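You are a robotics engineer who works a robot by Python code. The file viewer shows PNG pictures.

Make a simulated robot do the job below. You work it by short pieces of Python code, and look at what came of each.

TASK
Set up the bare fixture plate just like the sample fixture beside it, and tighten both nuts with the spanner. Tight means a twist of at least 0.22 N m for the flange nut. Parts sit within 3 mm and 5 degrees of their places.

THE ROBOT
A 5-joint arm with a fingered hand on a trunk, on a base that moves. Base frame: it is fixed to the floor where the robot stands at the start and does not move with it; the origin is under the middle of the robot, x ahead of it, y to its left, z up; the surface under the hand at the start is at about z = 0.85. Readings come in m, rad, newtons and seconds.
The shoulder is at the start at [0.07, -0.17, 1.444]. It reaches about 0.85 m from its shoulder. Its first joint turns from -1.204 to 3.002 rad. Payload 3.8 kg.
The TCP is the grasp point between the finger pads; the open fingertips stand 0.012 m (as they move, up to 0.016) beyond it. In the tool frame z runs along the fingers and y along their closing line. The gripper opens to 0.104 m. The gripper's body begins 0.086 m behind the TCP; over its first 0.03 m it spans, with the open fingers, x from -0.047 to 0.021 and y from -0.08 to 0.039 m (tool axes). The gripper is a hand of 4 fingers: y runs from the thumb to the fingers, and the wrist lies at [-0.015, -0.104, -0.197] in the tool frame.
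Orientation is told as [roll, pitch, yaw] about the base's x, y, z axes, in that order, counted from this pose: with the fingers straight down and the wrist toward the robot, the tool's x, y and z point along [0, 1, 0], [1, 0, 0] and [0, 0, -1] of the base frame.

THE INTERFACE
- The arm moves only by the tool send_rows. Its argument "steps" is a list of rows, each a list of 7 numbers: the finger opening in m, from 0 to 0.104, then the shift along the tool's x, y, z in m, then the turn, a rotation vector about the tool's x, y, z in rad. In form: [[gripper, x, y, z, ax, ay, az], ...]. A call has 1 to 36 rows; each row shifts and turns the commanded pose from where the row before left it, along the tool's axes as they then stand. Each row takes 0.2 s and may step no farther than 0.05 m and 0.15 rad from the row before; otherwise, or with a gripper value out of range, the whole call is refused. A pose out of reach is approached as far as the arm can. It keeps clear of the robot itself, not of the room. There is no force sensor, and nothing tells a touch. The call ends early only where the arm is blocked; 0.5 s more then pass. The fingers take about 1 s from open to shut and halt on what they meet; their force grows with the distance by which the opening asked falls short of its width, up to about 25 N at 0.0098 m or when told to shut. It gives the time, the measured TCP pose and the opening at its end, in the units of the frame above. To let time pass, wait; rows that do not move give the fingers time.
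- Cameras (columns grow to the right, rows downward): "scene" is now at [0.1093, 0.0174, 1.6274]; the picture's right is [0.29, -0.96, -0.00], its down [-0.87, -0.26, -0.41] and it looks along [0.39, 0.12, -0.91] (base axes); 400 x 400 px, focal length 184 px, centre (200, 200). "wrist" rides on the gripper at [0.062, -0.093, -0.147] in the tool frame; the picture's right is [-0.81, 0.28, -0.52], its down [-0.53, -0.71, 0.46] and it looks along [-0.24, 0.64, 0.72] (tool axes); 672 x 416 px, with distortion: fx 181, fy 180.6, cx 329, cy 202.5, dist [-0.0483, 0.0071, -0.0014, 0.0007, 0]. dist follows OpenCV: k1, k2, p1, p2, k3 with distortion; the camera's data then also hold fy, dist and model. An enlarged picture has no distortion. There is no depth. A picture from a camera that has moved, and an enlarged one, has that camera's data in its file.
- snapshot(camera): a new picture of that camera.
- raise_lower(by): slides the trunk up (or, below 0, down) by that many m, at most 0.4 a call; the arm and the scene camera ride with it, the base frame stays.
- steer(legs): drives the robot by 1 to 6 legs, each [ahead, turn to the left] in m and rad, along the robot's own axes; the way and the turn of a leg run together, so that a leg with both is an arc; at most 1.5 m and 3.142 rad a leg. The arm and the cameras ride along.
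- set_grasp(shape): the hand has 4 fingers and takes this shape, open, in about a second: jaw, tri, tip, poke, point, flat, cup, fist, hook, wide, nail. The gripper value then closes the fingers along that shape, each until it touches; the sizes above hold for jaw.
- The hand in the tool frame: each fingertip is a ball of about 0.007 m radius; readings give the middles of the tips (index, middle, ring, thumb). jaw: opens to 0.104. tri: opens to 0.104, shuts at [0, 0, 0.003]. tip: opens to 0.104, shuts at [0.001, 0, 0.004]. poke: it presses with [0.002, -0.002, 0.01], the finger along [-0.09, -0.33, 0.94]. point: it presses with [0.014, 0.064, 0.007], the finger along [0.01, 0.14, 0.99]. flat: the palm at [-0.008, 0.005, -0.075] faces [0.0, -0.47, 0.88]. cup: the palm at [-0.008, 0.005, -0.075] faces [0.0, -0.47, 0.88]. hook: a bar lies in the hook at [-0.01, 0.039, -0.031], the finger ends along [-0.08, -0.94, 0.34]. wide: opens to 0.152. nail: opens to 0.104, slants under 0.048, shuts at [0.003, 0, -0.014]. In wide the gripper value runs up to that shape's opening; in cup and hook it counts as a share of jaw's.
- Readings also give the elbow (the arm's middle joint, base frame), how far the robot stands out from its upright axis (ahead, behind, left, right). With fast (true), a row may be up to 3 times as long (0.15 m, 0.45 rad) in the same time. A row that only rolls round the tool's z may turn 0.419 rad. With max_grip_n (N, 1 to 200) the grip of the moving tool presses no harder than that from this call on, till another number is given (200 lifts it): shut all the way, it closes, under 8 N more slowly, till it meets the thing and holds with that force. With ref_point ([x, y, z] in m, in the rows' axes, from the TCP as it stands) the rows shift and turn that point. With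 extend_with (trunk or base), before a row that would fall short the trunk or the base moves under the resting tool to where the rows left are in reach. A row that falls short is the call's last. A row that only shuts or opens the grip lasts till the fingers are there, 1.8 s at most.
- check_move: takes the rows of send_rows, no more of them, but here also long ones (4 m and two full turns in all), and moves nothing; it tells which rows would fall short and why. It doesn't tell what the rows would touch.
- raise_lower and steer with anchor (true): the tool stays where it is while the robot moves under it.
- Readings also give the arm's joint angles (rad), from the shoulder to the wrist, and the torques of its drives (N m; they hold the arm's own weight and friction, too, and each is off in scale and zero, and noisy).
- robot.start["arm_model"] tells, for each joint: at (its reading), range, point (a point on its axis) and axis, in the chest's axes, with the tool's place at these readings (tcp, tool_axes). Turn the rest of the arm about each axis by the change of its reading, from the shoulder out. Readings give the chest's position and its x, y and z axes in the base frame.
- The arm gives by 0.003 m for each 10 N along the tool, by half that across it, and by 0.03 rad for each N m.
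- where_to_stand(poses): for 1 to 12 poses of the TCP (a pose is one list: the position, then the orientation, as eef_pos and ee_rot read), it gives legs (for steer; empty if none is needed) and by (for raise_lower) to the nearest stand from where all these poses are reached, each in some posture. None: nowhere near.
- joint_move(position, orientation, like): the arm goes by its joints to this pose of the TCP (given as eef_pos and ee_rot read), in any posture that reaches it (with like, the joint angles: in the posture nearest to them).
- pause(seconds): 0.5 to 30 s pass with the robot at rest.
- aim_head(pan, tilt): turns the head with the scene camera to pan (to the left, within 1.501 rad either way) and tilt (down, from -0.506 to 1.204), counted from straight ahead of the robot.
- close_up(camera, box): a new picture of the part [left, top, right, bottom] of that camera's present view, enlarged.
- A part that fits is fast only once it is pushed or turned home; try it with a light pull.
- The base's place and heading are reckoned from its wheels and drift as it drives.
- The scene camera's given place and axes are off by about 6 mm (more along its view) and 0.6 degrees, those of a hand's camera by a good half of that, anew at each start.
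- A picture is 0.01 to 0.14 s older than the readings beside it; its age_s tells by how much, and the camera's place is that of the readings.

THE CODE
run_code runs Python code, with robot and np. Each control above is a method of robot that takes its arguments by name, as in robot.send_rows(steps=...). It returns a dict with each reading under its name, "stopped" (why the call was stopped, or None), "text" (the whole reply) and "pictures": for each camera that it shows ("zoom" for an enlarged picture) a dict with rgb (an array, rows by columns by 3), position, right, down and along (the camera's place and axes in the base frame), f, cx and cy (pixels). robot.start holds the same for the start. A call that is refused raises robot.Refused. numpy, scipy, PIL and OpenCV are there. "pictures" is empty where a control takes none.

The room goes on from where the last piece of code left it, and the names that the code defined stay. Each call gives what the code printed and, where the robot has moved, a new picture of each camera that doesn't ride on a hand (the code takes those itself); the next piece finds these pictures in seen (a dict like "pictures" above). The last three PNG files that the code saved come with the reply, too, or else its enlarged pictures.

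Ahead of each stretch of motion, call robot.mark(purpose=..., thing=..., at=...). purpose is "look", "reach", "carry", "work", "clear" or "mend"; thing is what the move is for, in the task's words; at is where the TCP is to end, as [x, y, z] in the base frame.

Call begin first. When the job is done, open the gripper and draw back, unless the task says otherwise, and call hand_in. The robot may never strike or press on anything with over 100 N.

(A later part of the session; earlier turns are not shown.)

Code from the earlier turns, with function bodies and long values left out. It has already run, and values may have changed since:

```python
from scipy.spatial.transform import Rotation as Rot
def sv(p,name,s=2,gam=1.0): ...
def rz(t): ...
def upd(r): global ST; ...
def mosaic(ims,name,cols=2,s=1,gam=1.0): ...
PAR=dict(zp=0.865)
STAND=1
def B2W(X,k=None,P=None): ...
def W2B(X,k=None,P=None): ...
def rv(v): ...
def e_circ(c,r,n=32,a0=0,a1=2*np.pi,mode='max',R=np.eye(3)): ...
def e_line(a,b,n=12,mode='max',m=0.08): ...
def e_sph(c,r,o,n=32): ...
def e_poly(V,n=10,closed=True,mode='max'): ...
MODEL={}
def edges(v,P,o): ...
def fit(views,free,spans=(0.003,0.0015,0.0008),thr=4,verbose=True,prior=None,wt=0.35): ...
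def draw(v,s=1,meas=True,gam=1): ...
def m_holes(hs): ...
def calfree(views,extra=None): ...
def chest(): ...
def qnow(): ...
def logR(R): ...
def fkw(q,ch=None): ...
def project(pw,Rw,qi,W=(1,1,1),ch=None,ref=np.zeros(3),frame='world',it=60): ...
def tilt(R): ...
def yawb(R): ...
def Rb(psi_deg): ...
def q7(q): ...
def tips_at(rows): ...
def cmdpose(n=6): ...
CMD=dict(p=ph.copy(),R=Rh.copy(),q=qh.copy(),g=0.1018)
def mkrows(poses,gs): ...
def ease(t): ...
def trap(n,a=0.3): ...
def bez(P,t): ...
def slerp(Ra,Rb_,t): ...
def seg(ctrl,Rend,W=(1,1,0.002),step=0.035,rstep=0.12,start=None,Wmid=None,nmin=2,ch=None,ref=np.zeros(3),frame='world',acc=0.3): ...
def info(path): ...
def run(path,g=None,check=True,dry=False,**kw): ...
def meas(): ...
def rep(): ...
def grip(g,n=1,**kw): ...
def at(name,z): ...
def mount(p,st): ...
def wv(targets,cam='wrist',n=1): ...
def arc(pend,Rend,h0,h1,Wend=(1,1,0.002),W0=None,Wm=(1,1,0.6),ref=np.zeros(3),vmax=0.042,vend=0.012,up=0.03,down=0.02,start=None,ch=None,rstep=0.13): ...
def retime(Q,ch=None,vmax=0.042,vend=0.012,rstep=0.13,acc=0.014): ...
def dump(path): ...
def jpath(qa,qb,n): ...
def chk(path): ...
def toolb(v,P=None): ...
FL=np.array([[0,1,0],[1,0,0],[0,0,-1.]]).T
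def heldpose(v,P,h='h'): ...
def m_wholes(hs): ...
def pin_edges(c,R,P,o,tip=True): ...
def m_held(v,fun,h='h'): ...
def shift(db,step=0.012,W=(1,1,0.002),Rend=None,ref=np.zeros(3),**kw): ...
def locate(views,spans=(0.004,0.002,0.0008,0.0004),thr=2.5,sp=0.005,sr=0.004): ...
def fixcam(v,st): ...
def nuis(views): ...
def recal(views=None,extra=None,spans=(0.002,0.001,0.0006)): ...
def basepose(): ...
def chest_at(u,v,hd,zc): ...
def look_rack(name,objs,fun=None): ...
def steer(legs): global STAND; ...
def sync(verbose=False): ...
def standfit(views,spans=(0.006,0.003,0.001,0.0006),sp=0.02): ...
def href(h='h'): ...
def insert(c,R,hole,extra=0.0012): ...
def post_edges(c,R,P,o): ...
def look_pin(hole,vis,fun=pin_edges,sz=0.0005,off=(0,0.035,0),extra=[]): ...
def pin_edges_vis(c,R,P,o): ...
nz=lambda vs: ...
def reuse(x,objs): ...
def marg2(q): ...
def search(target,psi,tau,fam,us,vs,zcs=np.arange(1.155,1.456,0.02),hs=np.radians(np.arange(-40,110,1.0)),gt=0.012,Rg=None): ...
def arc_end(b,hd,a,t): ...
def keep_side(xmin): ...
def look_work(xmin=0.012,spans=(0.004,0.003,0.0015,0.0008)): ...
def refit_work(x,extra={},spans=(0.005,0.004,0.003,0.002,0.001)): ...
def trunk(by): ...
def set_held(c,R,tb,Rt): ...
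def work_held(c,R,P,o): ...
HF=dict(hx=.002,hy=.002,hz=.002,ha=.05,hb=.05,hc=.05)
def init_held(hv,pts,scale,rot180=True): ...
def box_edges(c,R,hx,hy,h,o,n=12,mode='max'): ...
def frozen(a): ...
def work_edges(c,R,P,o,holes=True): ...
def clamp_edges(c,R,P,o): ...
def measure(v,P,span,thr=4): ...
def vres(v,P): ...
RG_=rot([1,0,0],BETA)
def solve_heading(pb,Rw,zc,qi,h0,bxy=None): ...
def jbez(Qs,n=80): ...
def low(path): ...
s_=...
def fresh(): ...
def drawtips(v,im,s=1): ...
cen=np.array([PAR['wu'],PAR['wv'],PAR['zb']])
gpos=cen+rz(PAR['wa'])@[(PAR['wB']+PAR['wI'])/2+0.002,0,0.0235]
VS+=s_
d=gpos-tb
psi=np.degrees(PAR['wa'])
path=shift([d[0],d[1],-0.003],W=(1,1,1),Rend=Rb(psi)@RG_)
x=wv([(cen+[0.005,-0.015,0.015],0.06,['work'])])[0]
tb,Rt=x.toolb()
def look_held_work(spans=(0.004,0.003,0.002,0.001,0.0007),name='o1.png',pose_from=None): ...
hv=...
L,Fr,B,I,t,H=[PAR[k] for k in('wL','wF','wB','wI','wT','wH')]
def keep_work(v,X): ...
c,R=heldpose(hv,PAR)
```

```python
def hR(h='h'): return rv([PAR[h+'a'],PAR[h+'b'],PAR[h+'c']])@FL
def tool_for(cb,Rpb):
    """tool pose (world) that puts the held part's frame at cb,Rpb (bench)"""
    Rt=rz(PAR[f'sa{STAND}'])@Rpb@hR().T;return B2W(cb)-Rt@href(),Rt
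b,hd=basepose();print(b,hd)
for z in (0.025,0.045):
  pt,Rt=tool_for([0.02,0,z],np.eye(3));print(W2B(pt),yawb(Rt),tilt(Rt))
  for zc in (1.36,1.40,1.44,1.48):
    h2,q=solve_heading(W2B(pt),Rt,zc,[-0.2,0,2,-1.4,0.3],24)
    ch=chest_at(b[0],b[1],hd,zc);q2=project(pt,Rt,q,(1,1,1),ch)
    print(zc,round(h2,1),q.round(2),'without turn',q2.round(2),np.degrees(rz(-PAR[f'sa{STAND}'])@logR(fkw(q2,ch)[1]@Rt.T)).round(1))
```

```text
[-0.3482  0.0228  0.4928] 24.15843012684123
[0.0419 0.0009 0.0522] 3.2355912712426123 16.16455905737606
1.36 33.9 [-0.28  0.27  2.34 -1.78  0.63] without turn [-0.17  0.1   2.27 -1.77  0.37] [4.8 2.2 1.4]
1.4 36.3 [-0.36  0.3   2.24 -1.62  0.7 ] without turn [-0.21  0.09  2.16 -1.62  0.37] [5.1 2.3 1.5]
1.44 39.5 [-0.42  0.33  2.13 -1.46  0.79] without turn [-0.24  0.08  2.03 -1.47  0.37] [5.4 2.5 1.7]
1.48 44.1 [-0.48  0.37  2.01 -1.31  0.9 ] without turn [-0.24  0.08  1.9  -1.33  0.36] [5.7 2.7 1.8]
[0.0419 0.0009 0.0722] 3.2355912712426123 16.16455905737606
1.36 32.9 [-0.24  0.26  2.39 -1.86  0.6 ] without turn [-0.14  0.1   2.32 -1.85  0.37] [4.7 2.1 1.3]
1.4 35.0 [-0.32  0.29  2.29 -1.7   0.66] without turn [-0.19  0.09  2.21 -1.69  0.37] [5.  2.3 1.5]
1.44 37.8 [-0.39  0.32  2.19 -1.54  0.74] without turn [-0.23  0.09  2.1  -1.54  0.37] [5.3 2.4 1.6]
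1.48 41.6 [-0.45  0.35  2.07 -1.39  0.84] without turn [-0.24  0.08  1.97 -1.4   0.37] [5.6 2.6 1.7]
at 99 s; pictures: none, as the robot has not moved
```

```python
trunk(0.09)
ZC=1.39;pt,Rt=tool_for([0.02,0,0.025],np.eye(3));H2,qg=solve_heading(W2B(pt),Rt,ZC,[-0.3,0.3,2.2,-1.6,0.7],35);print(H2,qg)
qa=CMD['q'];qm=(qa+qg)/2;pm,Rm=fkw(qm);qm=project(pm+[0,0,0.07],Rm,qm,(1,1,1))
path=retime(jbez([qa,qm,qg]),rstep=0.13,vmax=0.035);info(path)
WC=np.array([[x_,y_,z_] for x_ in(Fr,B) for y_ in(-L,L) for z_ in(0,)])
def loww(path,pts=WC): print('part lowest',[int(min(W2B(o[0]+(href()+pts@hR().T)@o[1].T)[:,2])*1e3) for o in path],'tilt',[int(np.degrees(np.arccos((o[1]@hR())[2,2]))) for o in path])
dump(path[::4]);loww(path);print(chk(path))
```

```text
t 100.2 bench mm [269.  110.3 113.4] err mm [-2.1 -0.6 -1. ] rot err [-1.  4. -1.] yaw 173.3 tilt 32.9 open 0.004 chest z 1.4515 tq [17.77, -0.43, 6.37, -0.05, 0.05]
36.088183538576864 [-0.3422  0.2978  2.2679 -1.6593  0.6921]
rows 28 margin 0.20 maxtilt 41.4 end [ 0.0293 -0.0791  0.1137] yaw -8.7 tilt 16.2 q [-0.34  0.3   2.27 -1.66  0.69]
[269.9 106.  114.3] yaw 171 tilt 33.5 [ 0.67 -0.04  1.   -1.73 -2.54]
[251.6  59.1 113.5] yaw 147 tilt 36.7 [ 0.56  0.01  1.19 -1.77 -2.15]
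[216.5   9.7 112. ] yaw 118 tilt 40.2 [ 0.42  0.06  1.41 -1.8  -1.67]
[172.5 -28.8 109.5] yaw 87 tilt 41.3 [ 0.26  0.11  1.63 -1.81 -1.17]
[125.8 -55.3 106.6] yaw 57 tilt 38.3 [ 0.1   0.17  1.83 -1.8  -0.65]
[ 81.8 -71.1 105.4] yaw 28 tilt 30.7 [-0.07  0.22  2.02 -1.76 -0.11]
[ 43.5 -78.2 109.5] yaw 1 tilt 20.0 [-0.26  0.27  2.2  -1.7   0.45]
code87:6: RuntimeWarning: invalid value encountered in arccos
  def loww(path,pts=WC): print('part lowest',[int(min(W2B(o[0]+(href()+pts@hR().T)@o[1].T)[:,2])*1e3) for o in path],'tilt',[int(np.degrees(np.arccos((o[1]@hR())[2,2]))) for o in path])
Traceback (most recent call last):
  File "code87", line 7, in <module>
    dump(path[::4]);loww(path);print(chk(path))
                    ~~~~^^^^^^
  File "code87", line 6, in loww
    def loww(path,pts=WC): print('part lowest',[int(min(W2B(o[0]+(href()+pts@hR().T)@o[1].T)[:,2])*1e3) for o in path],'tilt',[int(np.degrees(np.arccos((o[1]@hR())[2,2]))) for o in path])
                                                                                                                               ~~~^^^^^^^^^^^^^^^^^^^^^^^^^^^^^^^^^^^^^^^^^
ValueError: cannot convert float NaN to integer
at 100 s; pictures: scene
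```

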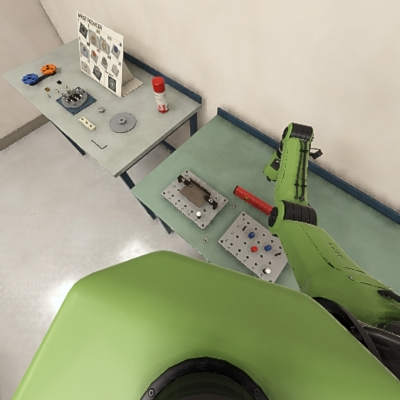

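```python
def loww(path,pts=WC):
    lo=[int(min(W2B(o[0]+(href()+pts@hR().T)@o[1].T)[:,2])*1e3) for o in path];print('part lowest',lo,'tilt',[int(np.degrees(np.arccos(min(1,(o[1]@hR())[2,2])))) for o in path]);return min(lo)
qm=(qa+qg)/2;qm[1]=0.06;pm,Rm=fkw(qm);qm=project(pm+[0,0,0.105],Rm,qm,(1,1,1))
path=retime(jbez([qa,qm,qg]),rstep=0.13,vmax=0.035);info(path);lo=loww(path)
if lo>=70:
    run(path);print(ST['fingertips'])
    hv=look_held_work(spans=(0.005,0.004,0.003,0.002,0.001,0.0007),name='q4.png')
```

```text
rows 28 margin 0.14 maxtilt 39.5 end [ 0.0293 -0.0791  0.1137] yaw -8.7 tilt 16.2 q [-0.34  0.3   2.27 -1.66  0.69]
part lowest [86, 88, 90, 92, 94, 96, 98, 99, 101, 100, 99, 97, 95, 93, 90, 88, 86, 83, 81, 80, 78, 78, 78, 79, 81, 83, 85, 86] tilt [18, 18, 19, 19, 20, 21, 22, 22, 22, 23, 23, 23, 23, 22, 22, 21, 20, 19, 18, 16, 14, 12, 10, 7, 4, 2, 1, 0]
t 106.3 bench mm [ 30.  -82.2 114. ] err mm [ 0.7 -3.1  0.3] rot err [-5. -5. -3.] yaw -8.9 tilt 16.0 open 0.0039 chest z 1.4494 tq [2.3, 4.11, 5.73, 0.25, 0.03]
[[0.0069, 0.0061, 0.0043], [-0.0093, 0.006, 0.0021], [-0.0243, -0.0044, -0.0663], [-0.0013, -0.0075, 0.002]]
views [(114, 0.63)]
hx=1.03(0.05)  hy=-15.76(0.05)  hz=30.69(0.13)  ha=-266.10(2.27)  hb=74.89(2.50)  hc=34.42(1.02)
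origin [  6.1109 -79.3095  89.1068] rpy [  0.1396   0.2412 -10.8993] TCP in part [23.2653  1.7581 25.4327]
at 106 s; pictures: scene, q4.png
```

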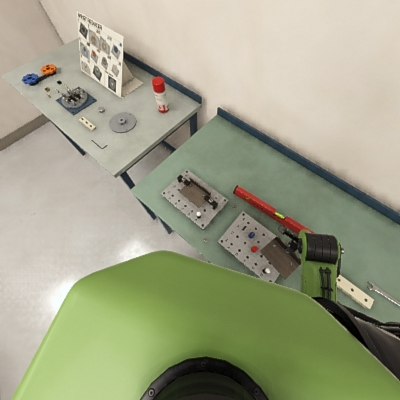

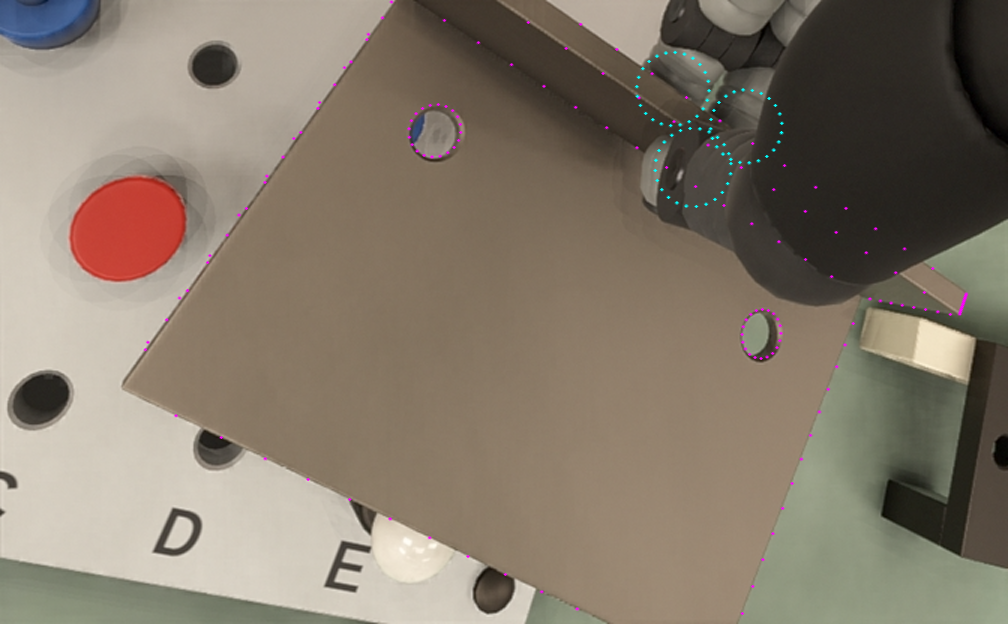

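```python
b,hd=basepose();pt,Rt=tool_for([0.02,0,0.025],np.eye(3));H2,qg=solve_heading(W2B(pt),Rt,ZC,qg,35);print(hd,H2,qg)
steer([[0.0,float(np.radians(H2-hd))]])
s_=wv([([0,0.34,0.015],0.13,['sholes']),([0,0.05,0],0.11,[m_holes(['A1','A2','A4','B1','C1']),'plate'])],'scene');standfit(s_)
def work_edges2(c,R,P,o):
    return work_edges(c,R,P,o,False)+[e_circ(c+R@np.array([0,s*P['whd'],P['wT']]),P['who'],28,R=R,mode='outer') for s in(1,-1)]
PAR['who']=0.0053
def look_place_work(vis=('A1','A2','B1','C1','D1'),geo={},name='q1.png'):
    p_,R_=meas();Rp=R_@hR();c=W2B(p_+R_@href()+Rp@[-0.012,0.008,0.01])
    a,b_,hv=wv([([-0.04,0.075,0],0.06,[m_wholes(vis),'plate']),([-0.065,0.0,0],0.06,[m_wholes(vis),'plate']),(c,0.066,[])])
    locate([a,b_]);hv.objs=[m_held(hv,work_edges2)];hv.keep=keep_work
    fit([hv],{**HF,**geo},(0.003,0.002,0.001,0.0006),thr=2.5);c,R=heldpose(hv,PAR)
    print('origin',(c*1e3).round(2),'rpy',Rot.from_matrix(R).as_euler('xyz',True).round(2),'holes - pins',[((c+R@[0,s*0.04,0]-[0.02,s*0.04,0.025])*1e3).round(2) for s in(1,-1)])
    mosaic([draw(a),draw(b_),draw(hv,gam=0.8)],name,2);return c,R,hv
c,R,hv=look_place_work(geo=dict(wB=.0005,wI=.0005,wF=.0005,who=.0005,wL=.0002))
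```

```text
24.166533033513307 37.97085441363647 [-0.3644  0.332   2.2691 -1.6548  0.7639]
cmd vs model [1.3 2.6 0.6] q diff [ 0.003 -0.004  0.001 -0.003 -0.004] fit 0.47
base (array([-0.3485,  0.0214,  0.5819]), np.float64(37.684231350881944))
t 107.8 bench mm [ 43.2  10.3 112.8] err mm [ 0.8 -1.3 -0.5] rot err [-1.  2.  2.] yaw 4.8 tilt 16.2 open 0.0038 chest z 1.4494 tq [1.71, 4.52, 5.69, 0.43, 0.12]
stand change [-0.2  0.2 -0.7] med [0.5, 0.74] {'s52': [0.0, -0.0, -0.1, -0.2, -0.1, 0.1]}
med [0.41, 0.37] tool by vision [ 43.71  10.01 113.03] -reading [ 0.39 -0.07  0.26] -cmd [ 1.2  -1.38 -0.28]
views [(135, 0.4)]
hx=1.59(0.09)  hy=-14.83(0.13)  hz=31.64(0.29)  ha=-294.95(3.14)  hb=90.53(3.67)  hc=37.89(1.46)  wB=22.90(0.16)  wI=18.14(0.11)  wF=-55.87(0.15)  who=5.03(0.03)  wL=60.18(0.08)
origin [20.92  7.68 86.6 ] rpy [ 1.01 -1.14  2.54] holes - pins [array([-0.87,  7.64, 62.3 ]), array([ 2.71,  7.73, 60.89])]
at 108 s; pictures: scene, q1.png
```

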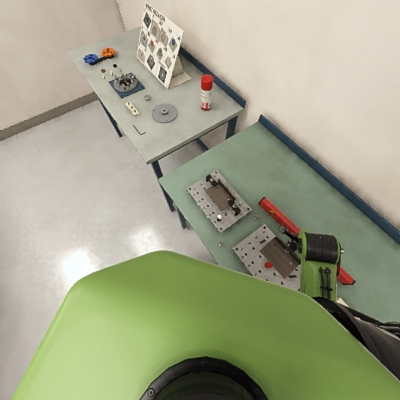

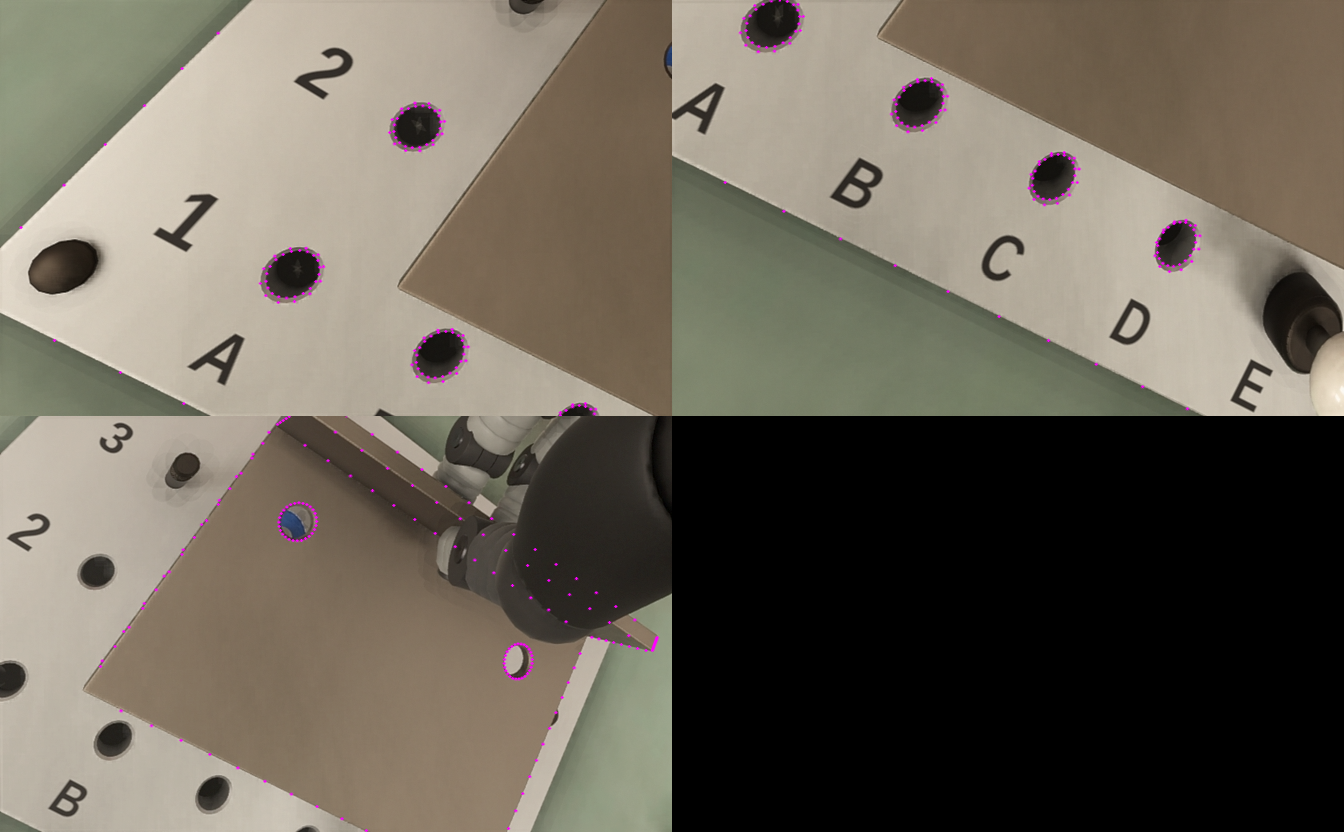

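```python
def move_part(c,R,cb,Rpb,W=(1,1,4),step=0.012,gain=1.0,nmin=2):
    """move the held part from its measured pose (c,R) to (cb,Rpb), all in bench axes"""
    Rs=rz(PAR[f'sa{STAND}']);dR=rv(gain*logR(Rpb@R.T));Rend=Rs@dR@Rs.T@CMD['R']
    d=np.array(cb)-c;d[:2]*=gain
    pth=shift(d,W=W,Rend=Rend,ref=href(),step=step,nmin=nmin)
    print('left over',np.degrees(Rs.T@logR(pth[-1][1]@Rend.T)).round(2));return pth
path=move_part(c,R,[0.02,0,0.083],np.eye(3));info(path);run(path)
trunk(-0.041)
c,R,hv=look_place_work(name='q2.png')
z=wv([([0.02,0.04,0.04],0.012,[])])[0];sv(z.p,'q3.png',1.2)
```

```text
left over [-0.02 -0.02 -0.  ]
rows 2 margin 0.25 maxtilt 17.5 end [0.0422 0.0032 0.1092] yaw 2.1 tilt 17.5 q [-0.34  0.31  2.26 -1.69  0.73]
t 109.3 bench mm [ 42.1   2.3 108.5] err mm [-0.1 -0.9 -0.8] rot err [-1. -1.  0.] yaw 2.2 tilt 17.5 open 0.0035 chest z 1.4494 tq [2.57, 4.04, 5.88, 0.29, 0.05]
t 110.5 bench mm [41.9  2.2 67.5] err mm [-0.2 -0.6 -0.5] rot err [-1. -2. -1.] yaw 2.1 tilt 17.5 open 0.0038 chest z 1.4117 tq [1.67, 3.85, 5.68, 0.36, 0.08]
med [0.36, 0.49] tool by vision [42.63  2.97 68.02] -reading [0.73 0.81 0.55] -cmd [0.58 0.23 0.05]
views [(131, 0.49)]
hx=1.89(0.05)  hy=-15.42(0.05)  hz=31.61(0.12)  ha=-271.52(2.28)  hb=86.11(2.23)  hc=64.79(0.94)
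origin [18.68  1.5  42.25] rpy [-0.49  1.25 -1.56] holes - pins [array([-0.24,  1.49, 16.9 ]), array([-2.4 ,  1.52, 17.59])]
at 110 s; pictures: scene, q2.png, q3.png
```

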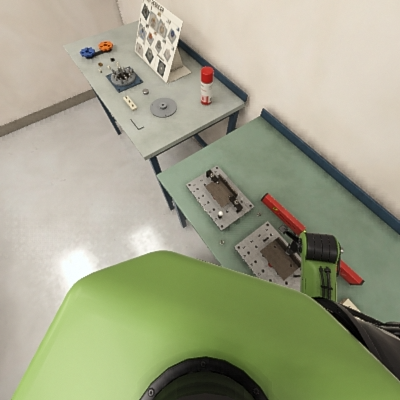

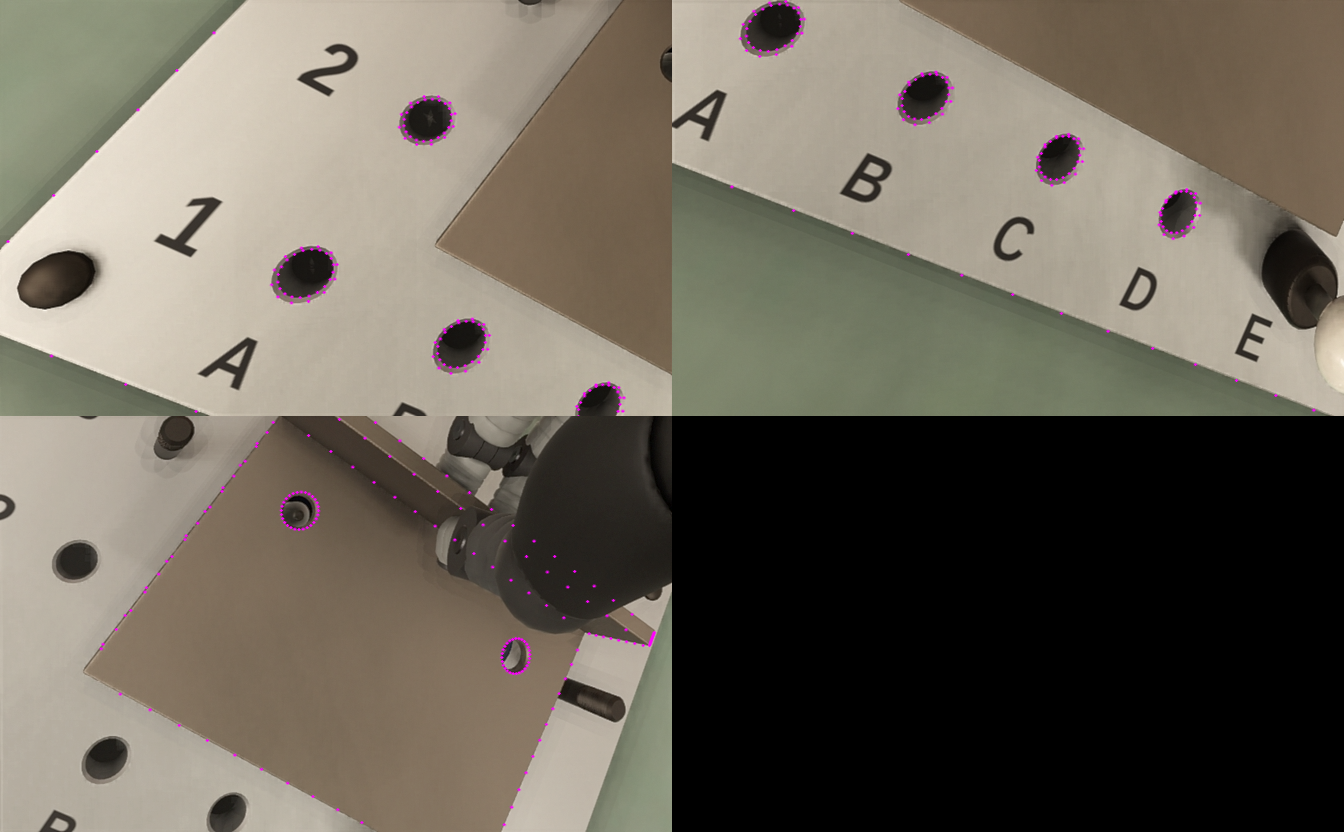

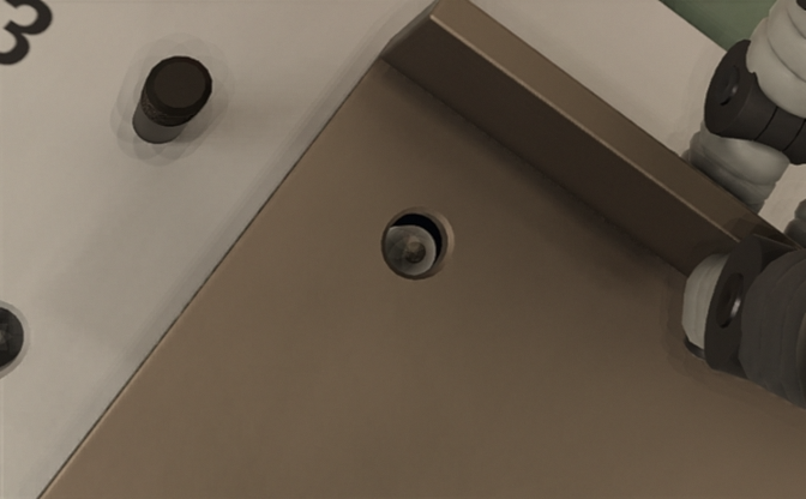

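```python
path=move_part(c,R,[0.02,0,0.040],np.eye(3),gain=0.8);run(path)
c,R,hv=look_place_work(name='q2.png')
err=max(np.linalg.norm((c+R@[0,s*0.04,0]-[0.02,s*0.04,0])[:2]) for s in(1,-1));print(err)
if err<0.0022:
    trunk(-(c[2]-0.025)-0.0005)
    c,R,hv=look_place_work(name='q3.png')
```

```text
left over [0.07 0.07 0.  ]
t 111.3 bench mm [42.5  1.5 66. ] err mm [-0.1 -0.3 -0.2] rot err [-3.  1. -3.] yaw 3.3 tilt 16.7 open 0.0038 chest z 1.4116 tq [1.86, 4.52, 6.1, 0.37, 0.08]
med [0.41, 0.45] tool by vision [43.31  1.49 65.64] -reading [ 0.81 -0.   -0.34] -cmd [ 0.66 -0.35 -0.49]
views [(134, 0.52)]
hx=1.88(0.05)  hy=-15.44(0.06)  hz=31.54(0.13)  ha=-273.65(2.35)  hb=89.28(2.35)  hc=61.91(1.03)
origin [19.77 -0.31 39.57] rpy [ 0.09  0.3  -0.21] holes - pins [array([-0.08, -0.31, 14.63]), array([-0.37, -0.31, 14.5 ])]
0.00047929747596478744
t 112.2 bench mm [43.   2.3 51.4] err mm [0.5 0.6 0.4] rot err [-2. -1. -3.] yaw 3.3 tilt 16.6 open 0.0033 chest z 1.3959 tq [1.7, 3.66, 5.69, 0.41, 0.05]
med [0.4, 0.47] tool by vision [43.51  1.77 51.15] -reading [ 0.5  -0.5  -0.22] -cmd [1.01 0.07 0.18]
views [(137, 0.47)]
hx=1.65(0.04)  hy=-15.48(0.05)  hz=31.51(0.13)  ha=-270.59(2.39)  hb=96.20(2.29)  hc=46.84(0.98)
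origin [19.99 -0.24 25.12] rpy [0.63 0.46 0.58] holes - pins [array([-0.41, -0.25,  0.56]), array([ 0.39, -0.24, -0.32])]
at 112 s; pictures: scene, q2.png, q3.png
```

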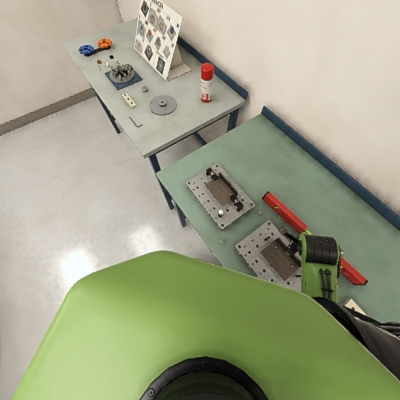

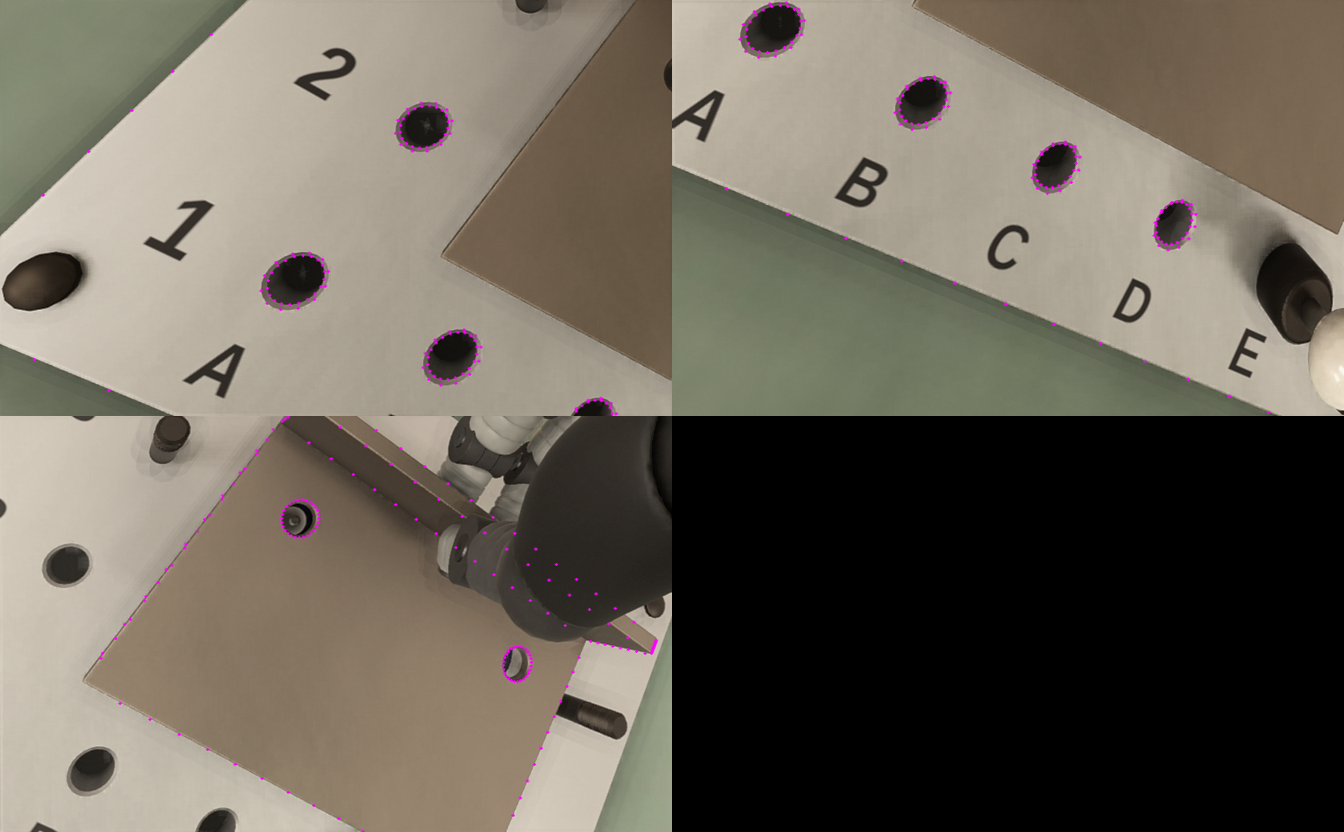

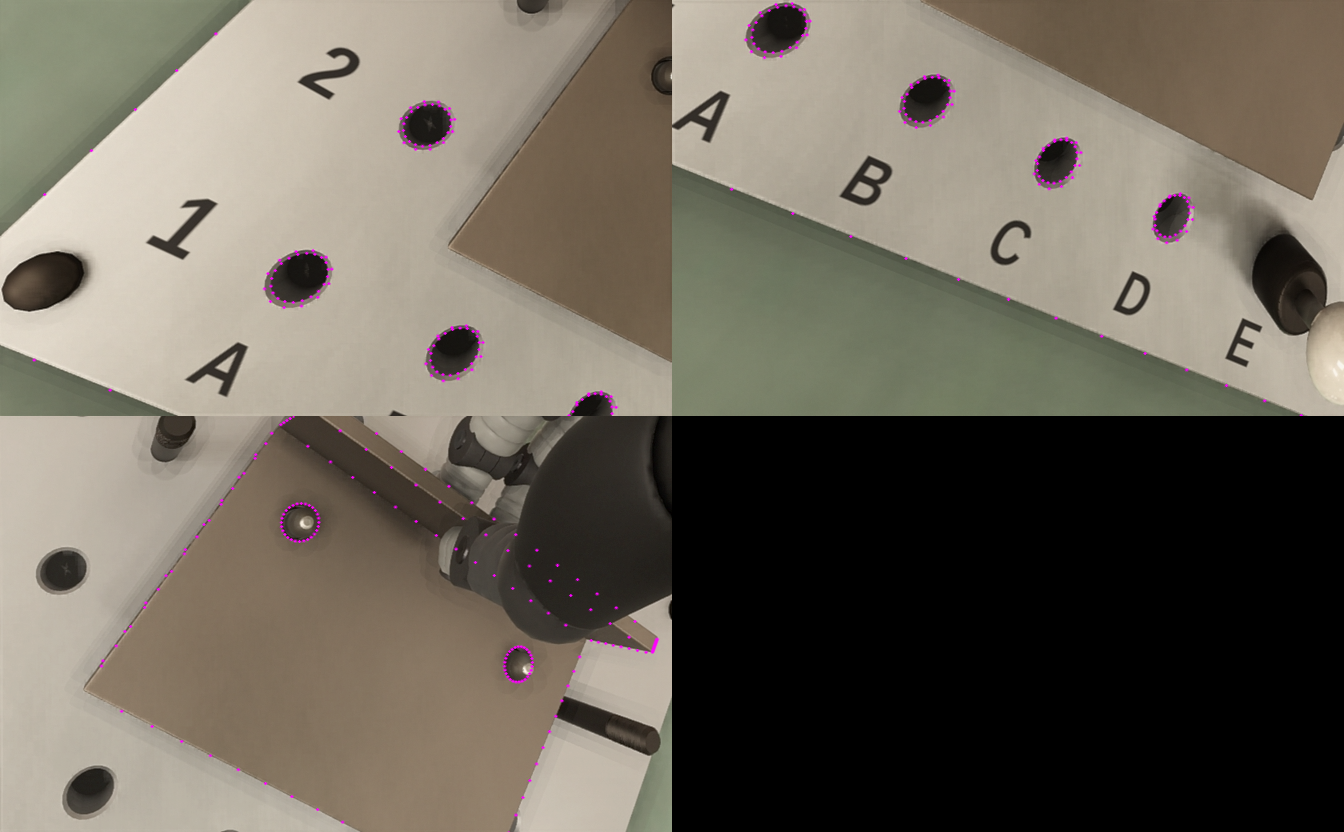

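```python
zcs=np.arange(1.30,1.446,0.012)
for tau in (0,-10,-15,-20,10):
    for cl,cv in (('c1',-0.265),('c2',-0.335)):
        b_=search([-0.03,cv,0.017],np.pi/2,np.radians(tau),0,np.arange(-0.60,-0.39,0.03),np.arange(-0.30,0.01,0.05),zcs=zcs,hs=np.radians(np.arange(20,100,1.0)))
        b_=[x for x in b_ if x[0]>0.1];b_.sort(key=lambda x:np.hypot(x[1]+0.35,x[2]-0.02))
        print('left clamp pick tau',tau,cl,b_[:3])
b,hd=basepose()
for tau in (0,10,-10):
    for cl,cv in (('c1',-0.265),('c2',-0.335)):
        print('right clamp pick from here',tau,cl,search([-0.025,cv,0.017],-np.pi/2,np.radians(tau),0,[b[0]],[b[1]],zcs=zcs,hs=np.radians(np.arange(-10,100,0.5)))[:1])
    print('  place',search([0.02,-0.095,0.038],0,np.radians(tau),0,[b[0]],[b[1]],zcs=zcs,hs=np.radians(np.arange(-10,100,0.5)))[:1])
```

```text
left clamp pick tau 0 c1 [(0.17, -0.57, -0.1, 86, 1.444, [-0.98, 0.73, 0.47, 1.16, 0.67]), (0.16, -0.6, -0.1, 83, 1.42, [-0.99, 0.83, 0.5, 1.17, 0.73]), (0.2, -0.6, -0.15, 88, 1.444, [-0.95, 0.78, 0.5, 1.11, 0.75])]
left clamp pick tau 0 c2 [(0.12, -0.51, -0.1, 84, 1.444, [-1.01, 0.63, 0.42, 1.25, 0.54]), (0.14, -0.57, -0.15, 84, 1.432, [-1.01, 0.75, 0.49, 1.19, 0.67]), (0.15, -0.6, -0.15, 82, 1.408, [-1.0, 0.84, 0.45, 1.23, 0.72])]
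left clamp pick tau -10 c1 [(0.12, -0.54, -0.0, 63, 1.444, [-1.03, 0.91, 0.84, 0.92, 0.42]), (0.2, -0.57, -0.0, 71, 1.432, [-0.95, 0.83, 0.51, 1.14, 0.46]), (0.11, -0.54, -0.1, 58, 1.444, [-1.04, 1.07, 1.29, 0.51, 0.5])]
left clamp pick tau -10 c2 [(0.13, -0.51, -0.0, 67, 1.42, [-1.02, 0.78, 0.48, 1.24, 0.35]), (0.11, -0.54, -0.05, 60, 1.432, [-1.04, 0.96, 0.84, 0.94, 0.43]), (0.11, -0.57, -0.05, 57, 1.408, [-1.04, 1.07, 0.86, 0.95, 0.5])]
left clamp pick tau -15 c1 [(0.11, -0.51, -0.05, 50, 1.444, [-1.04, 1.06, 1.35, 0.48, 0.34]), (0.11, -0.48, -0.1, 35, 1.372, [-1.04, 1.4, 1.84, 0.12, 0.46]), (0.14, -0.54, -0.0, 55, 1.444, [-1.01, 0.99, 1.02, 0.76, 0.35])]
left clamp pick tau -15 c2 [(0.12, -0.51, -0.0, 53, 1.432, [-1.03, 0.96, 0.85, 0.95, 0.29]), (0.18, -0.54, -0.0, 63, 1.42, [-0.97, 0.85, 0.51, 1.18, 0.32]), (0.11, -0.51, -0.1, 50, 1.444, [-1.05, 1.05, 1.29, 0.55, 0.33])]
left clamp pick tau -20 c1 [(0.12, -0.48, -0.0, 43, 1.444, [-1.03, 1.04, 1.35, 0.51, 0.18]), (0.12, -0.48, -0.05, 30, 1.372, [-1.03, 1.39, 1.78, 0.2, 0.34]), (0.11, -0.45, -0.1, 41, 1.42, [-1.04, 1.08, 1.77, 0.11, 0.18])]
left clamp pick tau -20 c2 [(0.12, -0.48, -0.0, 46, 1.444, [-1.03, 0.98, 1.04, 0.8, 0.15]), (0.11, -0.48, -0.05, 40, 1.432, [-1.04, 1.1, 1.35, 0.54, 0.19]), (0.18, -0.51, -0.0, 51, 1.444, [-0.98, 0.93, 0.86, 0.91, 0.19])]
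left clamp pick tau 10 c1 [(0.13, -0.54, -0.15, 94, 1.444, [-1.02, 0.67, 0.5, 1.21, 0.83]), (0.11, -0.57, -0.15, 91, 1.42, [-1.04, 0.77, 0.52, 1.23, 0.88]), (0.11, -0.57, -0.25, 87, 1.444, [-1.04, 0.92, 0.93, 0.85, 0.98])]
left clamp pick tau 10 c2 [(0.13, -0.54, -0.2, 94, 1.432, [-1.02, 0.66, 0.43, 1.28, 0.81]), (0.11, -0.57, -0.2, 91, 1.408, [-1.04, 0.75, 0.45, 1.3, 0.87]), (0.15, -0.57, -0.25, 95, 1.432, [-1.0, 0.73, 0.48, 1.22, 0.9])]
right clamp pick from here 0 c1 [(0.32, -0.349, 0.021, 30, 1.444, [-0.66, 0.58, 1.94, -1.69, 2.37])]
right clamp pick from here 0 c2 [(0.41, -0.349, 0.021, 20, 1.444, [-0.57, 0.64, 1.86, -1.59, 2.18])]
  place []
right clamp pick from here 10 c1 [(0.3, -0.349, 0.021, 32, 1.384, [-0.85, 0.71, 2.19, -1.71, 2.64])]
right clamp pick from here 10 c2 [(0.41, -0.349, 0.021, 20, 1.396, [-0.74, 0.77, 2.07, -1.57, 2.43])]
  place [(0.45, -0.349, 0.021, 22, 1.444, [-0.62, 0.37, 2.06, -0.8, 0.76])]
right clamp pick from here -10 c1 [(0.16, -0.349, 0.021, 25, 1.444, [-0.47, 0.51, 1.86, -1.85, 2.08])]
right clamp pick from here -10 c2 [(0.26, -0.349, 0.021, 16, 1.444, [-0.4, 0.57, 1.77, -1.75, 1.92])]
  place []
at 112 s; pictures: none, as the robot has not moved
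```

```python
zcs=np.arange(1.36,1.451,0.01);hsx=np.radians(np.arange(0,110,0.5))
for bu,bv in ((-0.50,-0.08),(-0.515,-0.06),(-0.53,-0.095)):
  print('base',bu,bv)
  for tau in (-10,-15,-20):
    for cl,cv in (('c1',-0.265),('c2',-0.335)):
        print('  L pick',tau,cl,search([-0.029,cv,0.018],np.pi/2,np.radians(tau),0,[bu],[bv],zcs=zcs,hs=hsx,gt=0.005)[:1])
    print('  L place',tau,search([0.02,0.099,0.038],0,np.radians(tau),0,[bu],[bv],zcs=zcs,hs=hsx,gt=0.005)[:1])
  for tau in (0,):
    for cl,cv in (('c1',-0.265),('c2',-0.335)):
        print('  R pick',tau,cl,search([-0.025,cv,0.018],-np.pi/2,np.radians(tau),0,[bu],[bv],zcs=np.array([1.40]),hs=hsx,gt=0.005)[:1])
    print('  R place',tau,search([0.02,-0.095,0.038],0,np.radians(tau),0,[bu],[bv],zcs=np.array([1.40]),hs=hsx,gt=0.005)[:1])
```

```text
base -0.5 -0.08
  L pick -10 c1 [(0.09, -0.5, -0.08, 34, 1.36, [-1.06, 1.55, 1.74, 0.27, 0.62])]
  L pick -10 c2 [(0.06, -0.5, -0.08, 56, 1.45, [-1.09, 0.98, 1.12, 0.72, 0.38])]
  L place -10 [(0.54, -0.5, -0.08, 80, 1.45, [-0.39, 0.69, 1.74, -1.47, 1.57])]
  L pick -15 c1 [(0.11, -0.5, -0.08, 52, 1.45, [-1.04, 1.03, 1.43, 0.39, 0.33])]
  L pick -15 c2 [(0.1, -0.5, -0.08, 51, 1.45, [-1.06, 1.01, 1.21, 0.62, 0.3])]
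  L place -15 [(0.47, -0.5, -0.08, 82, 1.45, [-0.36, 0.69, 1.7, -1.54, 1.52])]
  L pick -20 c1 [(0.16, -0.5, -0.08, 32, 1.36, [-0.99, 1.43, 1.82, 0.14, 0.41])]
  L pick -20 c2 [(0.14, -0.5, -0.08, 27, 1.36, [-1.01, 1.48, 1.67, 0.33, 0.38])]
  L place -20 [(0.34, -0.5, -0.08, 82, 1.43, [-0.32, 0.7, 1.73, -1.67, 1.44])]
  R pick 0 c1 [(0.03, -0.5, -0.08, 34, 1.4, [-0.17, 0.53, 1.77, -1.98, 2.16])]
  R pick 0 c2 []
  R place 0 [(0.51, -0.5, -0.08, 44, 1.4, [-0.37, 0.62, 2.0, -1.24, 1.12])]
base -0.515 -0.06
  L pick -10 c1 [(0.08, -0.515, -0.06, 56, 1.45, [-1.07, 1.02, 1.25, 0.58, 0.44])]
  L pick -10 c2 [(0.1, -0.515, -0.06, 61, 1.45, [-1.05, 0.9, 0.9, 0.89, 0.38])]
  L place -10 [(0.58, -0.515, -0.06, 77, 1.45, [-0.38, 0.7, 1.72, -1.43, 1.52])]
  L pick -15 c1 [(0.12, -0.515, -0.06, 53, 1.45, [-1.04, 1.03, 1.32, 0.49, 0.35])]
  L pick -15 c2 [(0.12, -0.515, -0.06, 54, 1.45, [-1.04, 0.97, 1.05, 0.75, 0.31])]
  L place -15 [(0.51, -0.515, -0.06, 79, 1.45, [-0.36, 0.7, 1.69, -1.5, 1.49])]
  L pick -20 c1 [(0.16, -0.515, -0.06, 49, 1.45, [-0.99, 1.02, 1.38, 0.42, 0.24])]
  L pick -20 c2 [(0.15, -0.515, -0.06, 49, 1.45, [-1.0, 1.0, 1.14, 0.66, 0.22])]
  L place -20 [(0.44, -0.515, -0.06, 80, 1.45, [-0.33, 0.69, 1.65, -1.57, 1.44])]
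  R pick 0 c1 [(0.07, -0.515, -0.06, 32, 1.4, [-0.13, 0.55, 1.72, -1.94, 2.11])]
  R pick 0 c2 [(0.17, -0.515, -0.06, 26, 1.4, [-0.1, 0.58, 1.66, -1.84, 1.99])]
  R place 0 [(0.59, -0.515, -0.06, 36, 1.4, [-0.2, 0.47, 1.92, -1.23, 0.83])]
base -0.53 -0.095
  L pick -10 c1 [(0.1, -0.53, -0.095, 58, 1.45, [-1.05, 1.04, 1.29, 0.51, 0.48])]
  L pick -10 c2 [(0.1, -0.53, -0.095, 60, 1.45, [-1.05, 0.96, 1.03, 0.77, 0.43])]
  L place -10 [(0.58, -0.53, -0.095, 78, 1.45, [-0.26, 0.68, 1.63, -1.43, 1.46])]
  L pick -15 c1 [(0.14, -0.53, -0.095, 54, 1.45, [-1.01, 1.04, 1.36, 0.42, 0.38])]
  L pick -15 c2 [(0.13, -0.53, -0.095, 54, 1.45, [-1.02, 1.01, 1.14, 0.65, 0.35])]
  L place -15 [(0.51, -0.53, -0.095, 80, 1.45, [-0.25, 0.68, 1.59, -1.5, 1.43])]
  L pick -20 c1 [(0.18, -0.53, -0.095, 52, 1.45, [-0.97, 1.02, 1.41, 0.35, 0.28])]
  L pick -20 c2 [(0.17, -0.53, -0.095, 50, 1.45, [-0.98, 1.01, 1.22, 0.57, 0.25])]
  L place -20 [(0.45, -0.53, -0.095, 82, 1.45, [-0.23, 0.69, 1.55, -1.56, 1.39])]
  R pick 0 c1 [(0.04, -0.53, -0.095, 36, 1.4, [-0.09, 0.53, 1.68, -1.97, 2.14])]
  R pick 0 c2 []
  R place 0 [(0.62, -0.53, -0.095, 42, 1.4, [-0.2, 0.52, 1.9, -1.25, 0.95])]
at 112 s; pictures: none, as the robot has not moved
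```

```python
robot.mark(purpose='clear',thing='angle workpiece',at=(CMD['p']+[0,0,0.054]).round(3).tolist())
grip(0.036)
trunk(0.054)
MODEL['pwork']=lambda P,o:work_edges2(np.array([P['pwu'],P['pwv'],P['pwz']]),rz(P['pwa'])@rv([P['pwr'],P['pwp'],0]),P,o)
PAR.update(pwu=0.02,pwv=0.,pwz=0.025,pwa=0.,pwr=0.,pwp=0.)
a,b_,x=wv([([-0.04,0.075,0],0.06,[m_wholes(('A1','A2','B1','C1','D1')),'plate']),([-0.065,0.0,0],0.06,[m_wholes(('A1','A2','B1','C1','D1')),'plate']),([0.008,0.0,0.035],0.07,['pwork'])])
locate([a,b_]);x.keep=lambda v,X:(X[:,1]>0.01)|(X[:,0]<0.0)
fit([x],dict(pwu=.002,pwv=.002,pwz=.002,pwa=.02,pwr=.02,pwp=.02),(0.002,0.001,0.0006),thr=2.5);VS+=[a,b_]
sv(draw(x,1.3,gam=0.8),'q1.png',1)
b,hd=basepose();print(b,hd)
RP=np.array([PAR['c2u']-0.014,PAR['c2v'],0.0185])
for a_ in (-0.19,-0.2):
  for t_ in (-10,-12,-14):
    e,h2=arc_end(b,hd,a_,np.radians(t_));h3,q=solve_heading(RP,Rb(-90),1.45,[-0.1,0.58,1.66,-1.7,2.0],26,e);print(a_,t_,e,round(h2,1),round(h3,1),q.round(2))
```

```text
t 114.2 bench mm [43.4  2.4 50.4] err mm [ 0.9  0.7 -0.6] rot err [-1.  2. -3.] yaw 3.3 tilt 16.6 open 0.0345 chest z 1.396 tq [1.22, 4.15, 4.52, 0.33, 0.08]
tips [[9.5, 25.0, 3.8], [-8.5, 25.2, 3.7], [-24.6, -7.3, -56.3], [0.1, -24.9, 2.3]]
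t 115.2 bench mm [ 42.3   2.  105.1] err mm [-0.   0.1  0.2] rot err [-1.  1. -2.] yaw 3.3 tilt 16.6 open 0.0345 chest z 1.4498 tq [0.81, 4.35, 4.76, 0.11, 0.09]
med [0.34, 0.37] tool by vision [ 43.16   2.07 104.64] -reading [ 0.88  0.05 -0.43] -cmd [ 0.85  0.12 -0.22]
views [(84, 0.32)]
pwu=19.47(0.06)  pwv=-0.18(0.07)  pwz=24.67(0.28)  pwa=5.60(1.48)  pwr=19.15(3.26)  pwp=2.26(3.71)
[-0.3504  0.0215  0.5823] 37.70933626035379
-0.19 -10 [-0.5101 -0.0811] 27.7 30.7 [-0.15  0.55  1.53 -1.72  2.1 ]
-0.19 -12 [-0.5117 -0.0782] 25.7 30.4 [-0.15  0.56  1.52 -1.71  2.09]
-0.19 -14 [-0.5133 -0.0753] 23.7 30.2 [-0.14  0.56  1.52 -1.7   2.08]
-0.2 -10 [-0.5185 -0.0865] 27.7 31.3 [-0.13  0.55  1.51 -1.72  2.09]
-0.2 -12 [-0.5202 -0.0835] 25.7 31.0 [-0.12  0.56  1.5  -1.71  2.09]
-0.2 -14 [-0.5219 -0.0804] 23.7 30.8 [-0.12  0.56  1.49 -1.7   2.08]
at 115 s; pictures: scene, q1.png
```

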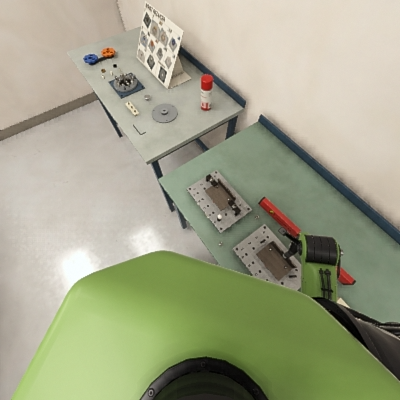

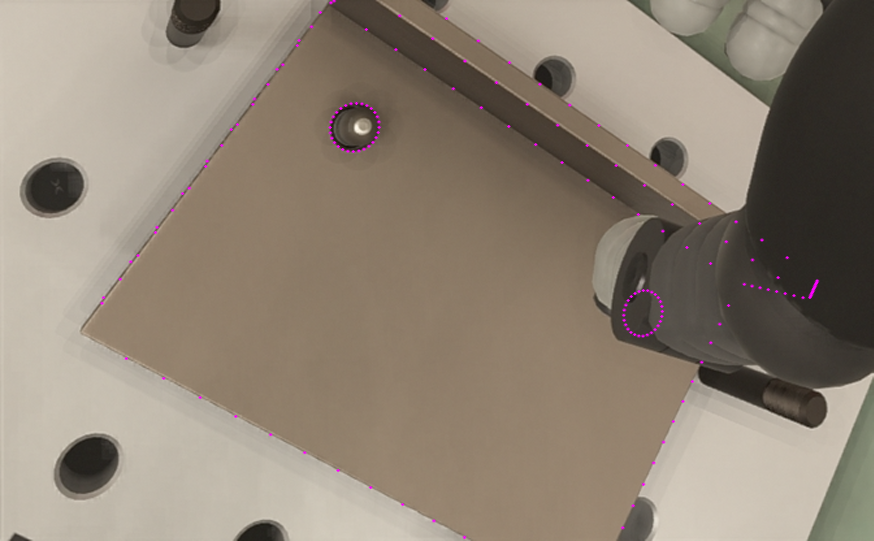

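```python
robot.mark(purpose='reach',thing='first clamp',at=B2W(RP).round(3).tolist())
steer([[-0.195,float(np.radians(-6.5))]])
def scene_stand(extra=()):
    s_=wv([([0,0.34,0.015],0.13,['sholes']),([-0.02,0.04,0],0.11,[m_holes(['A1','A2','A4','B1','C1']),'plate'])]+list(extra),'scene');standfit(s_);return s_
s_=scene_stand([([0.1,-0.34,0],0.1,['rack'])]);mosaic([draw(x) for x in s_],'q1.png',3)
print(basepose())
qg=project(B2W(RP),Rb(-90),[-0.15,0.55,1.53,-1.72,2.1],(3,1,3),frame='tool');print(qg,np.degrees(logR(Rb(-90).T@fkw(qg)[1])))
qh=project(B2W(RP+[0,0,0.062]),Rb(-84),qg,(1,1,1));print(qh,tilt(fkw(qh)[1]),yawb(fkw(qh)[1]))
qa=CMD['q'];qm=(qa+qh)/2;pm,Rm=fkw(qm);qm=project(pm+[0,0,0.02],Rm,qm,(1,1,1))
path=retime(jbez([qa,qm,qh]));info(path);dump(path[::2]);low(path);print(chk(path))
```

```text
cmd vs model [-0.7 -1.1 -0.3] q diff [ 0.003  0.     0.    -0.003 -0.001] fit 0.62
base (array([-0.5052, -0.0875,  0.5798]), np.float64(31.43174767437931))
t 117.2 bench mm [-119.1 -149.5  105.7] err mm [-1.5 -0.5  0.5] rot err [ 2. -2.  0.] yaw -2.9 tilt 16.4 open 0.0345 chest z 1.4473 tq [0.62, 3.42, 4.67, 0.36, 0.1]
stand change [ 2.4  0.4 -2.2] med [0.57, 0.61, 0.35] {'s59': [-0.0, 0.0, 0.0, -0.5, 0.4, -0.2]}
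(array([-0.5074, -0.0882,  0.5798]), np.float64(31.558952775269923))
[-0.1735  0.5554  1.5634 -1.7317  2.1257] [-0.2385  0.5672 -0.0373]
[-0.2332  0.6386  1.8005 -1.8884  2.0626] 3.779159682824339 -83.63340937248054
rows 15 margin 0.12 maxtilt 17.2 end [-0.0236 -0.335   0.0804] yaw -83.6 tilt 3.8 q [-0.23  0.64  1.8  -1.89  2.06]
[-118.  -152.1  104. ] yaw -5 tilt 16.7 [-0.35  0.33  2.25 -1.66  0.76]
[-110.4 -166.7   99.1] yaw -13 tilt 17.2 [-0.34  0.37  2.21 -1.7   0.89]
[ -95.8 -192.5   92. ] yaw -27 tilt 16.7 [-0.31  0.42  2.15 -1.75  1.12]
[ -78.3 -223.    85.8] yaw -41 tilt 14.4 [-0.29  0.48  2.07 -1.8   1.36]
[ -59.9 -256.2   81.6] yaw -56 tilt 10.4 [-0.27  0.53  1.99 -1.84  1.59]
[ -41.9 -292.1   79.6] yaw -69 tilt 5.2 [-0.25  0.59  1.9  -1.87  1.82]
[ -29.2 -320.9   79.8] yaw -79 tilt 2.4 [-0.24  0.62  1.83 -1.88  1.98]
[ -23.6 -335.    80.4] yaw -84 tilt 3.8 [-0.23  0.64  1.8  -1.89  2.06]
lowest [83, 80, 78, 74, 71, 68, 66, 65, 64, 64, 65, 67, 67, 67, 67]
(None, '')
at 117 s; pictures: scene, q1.png
```

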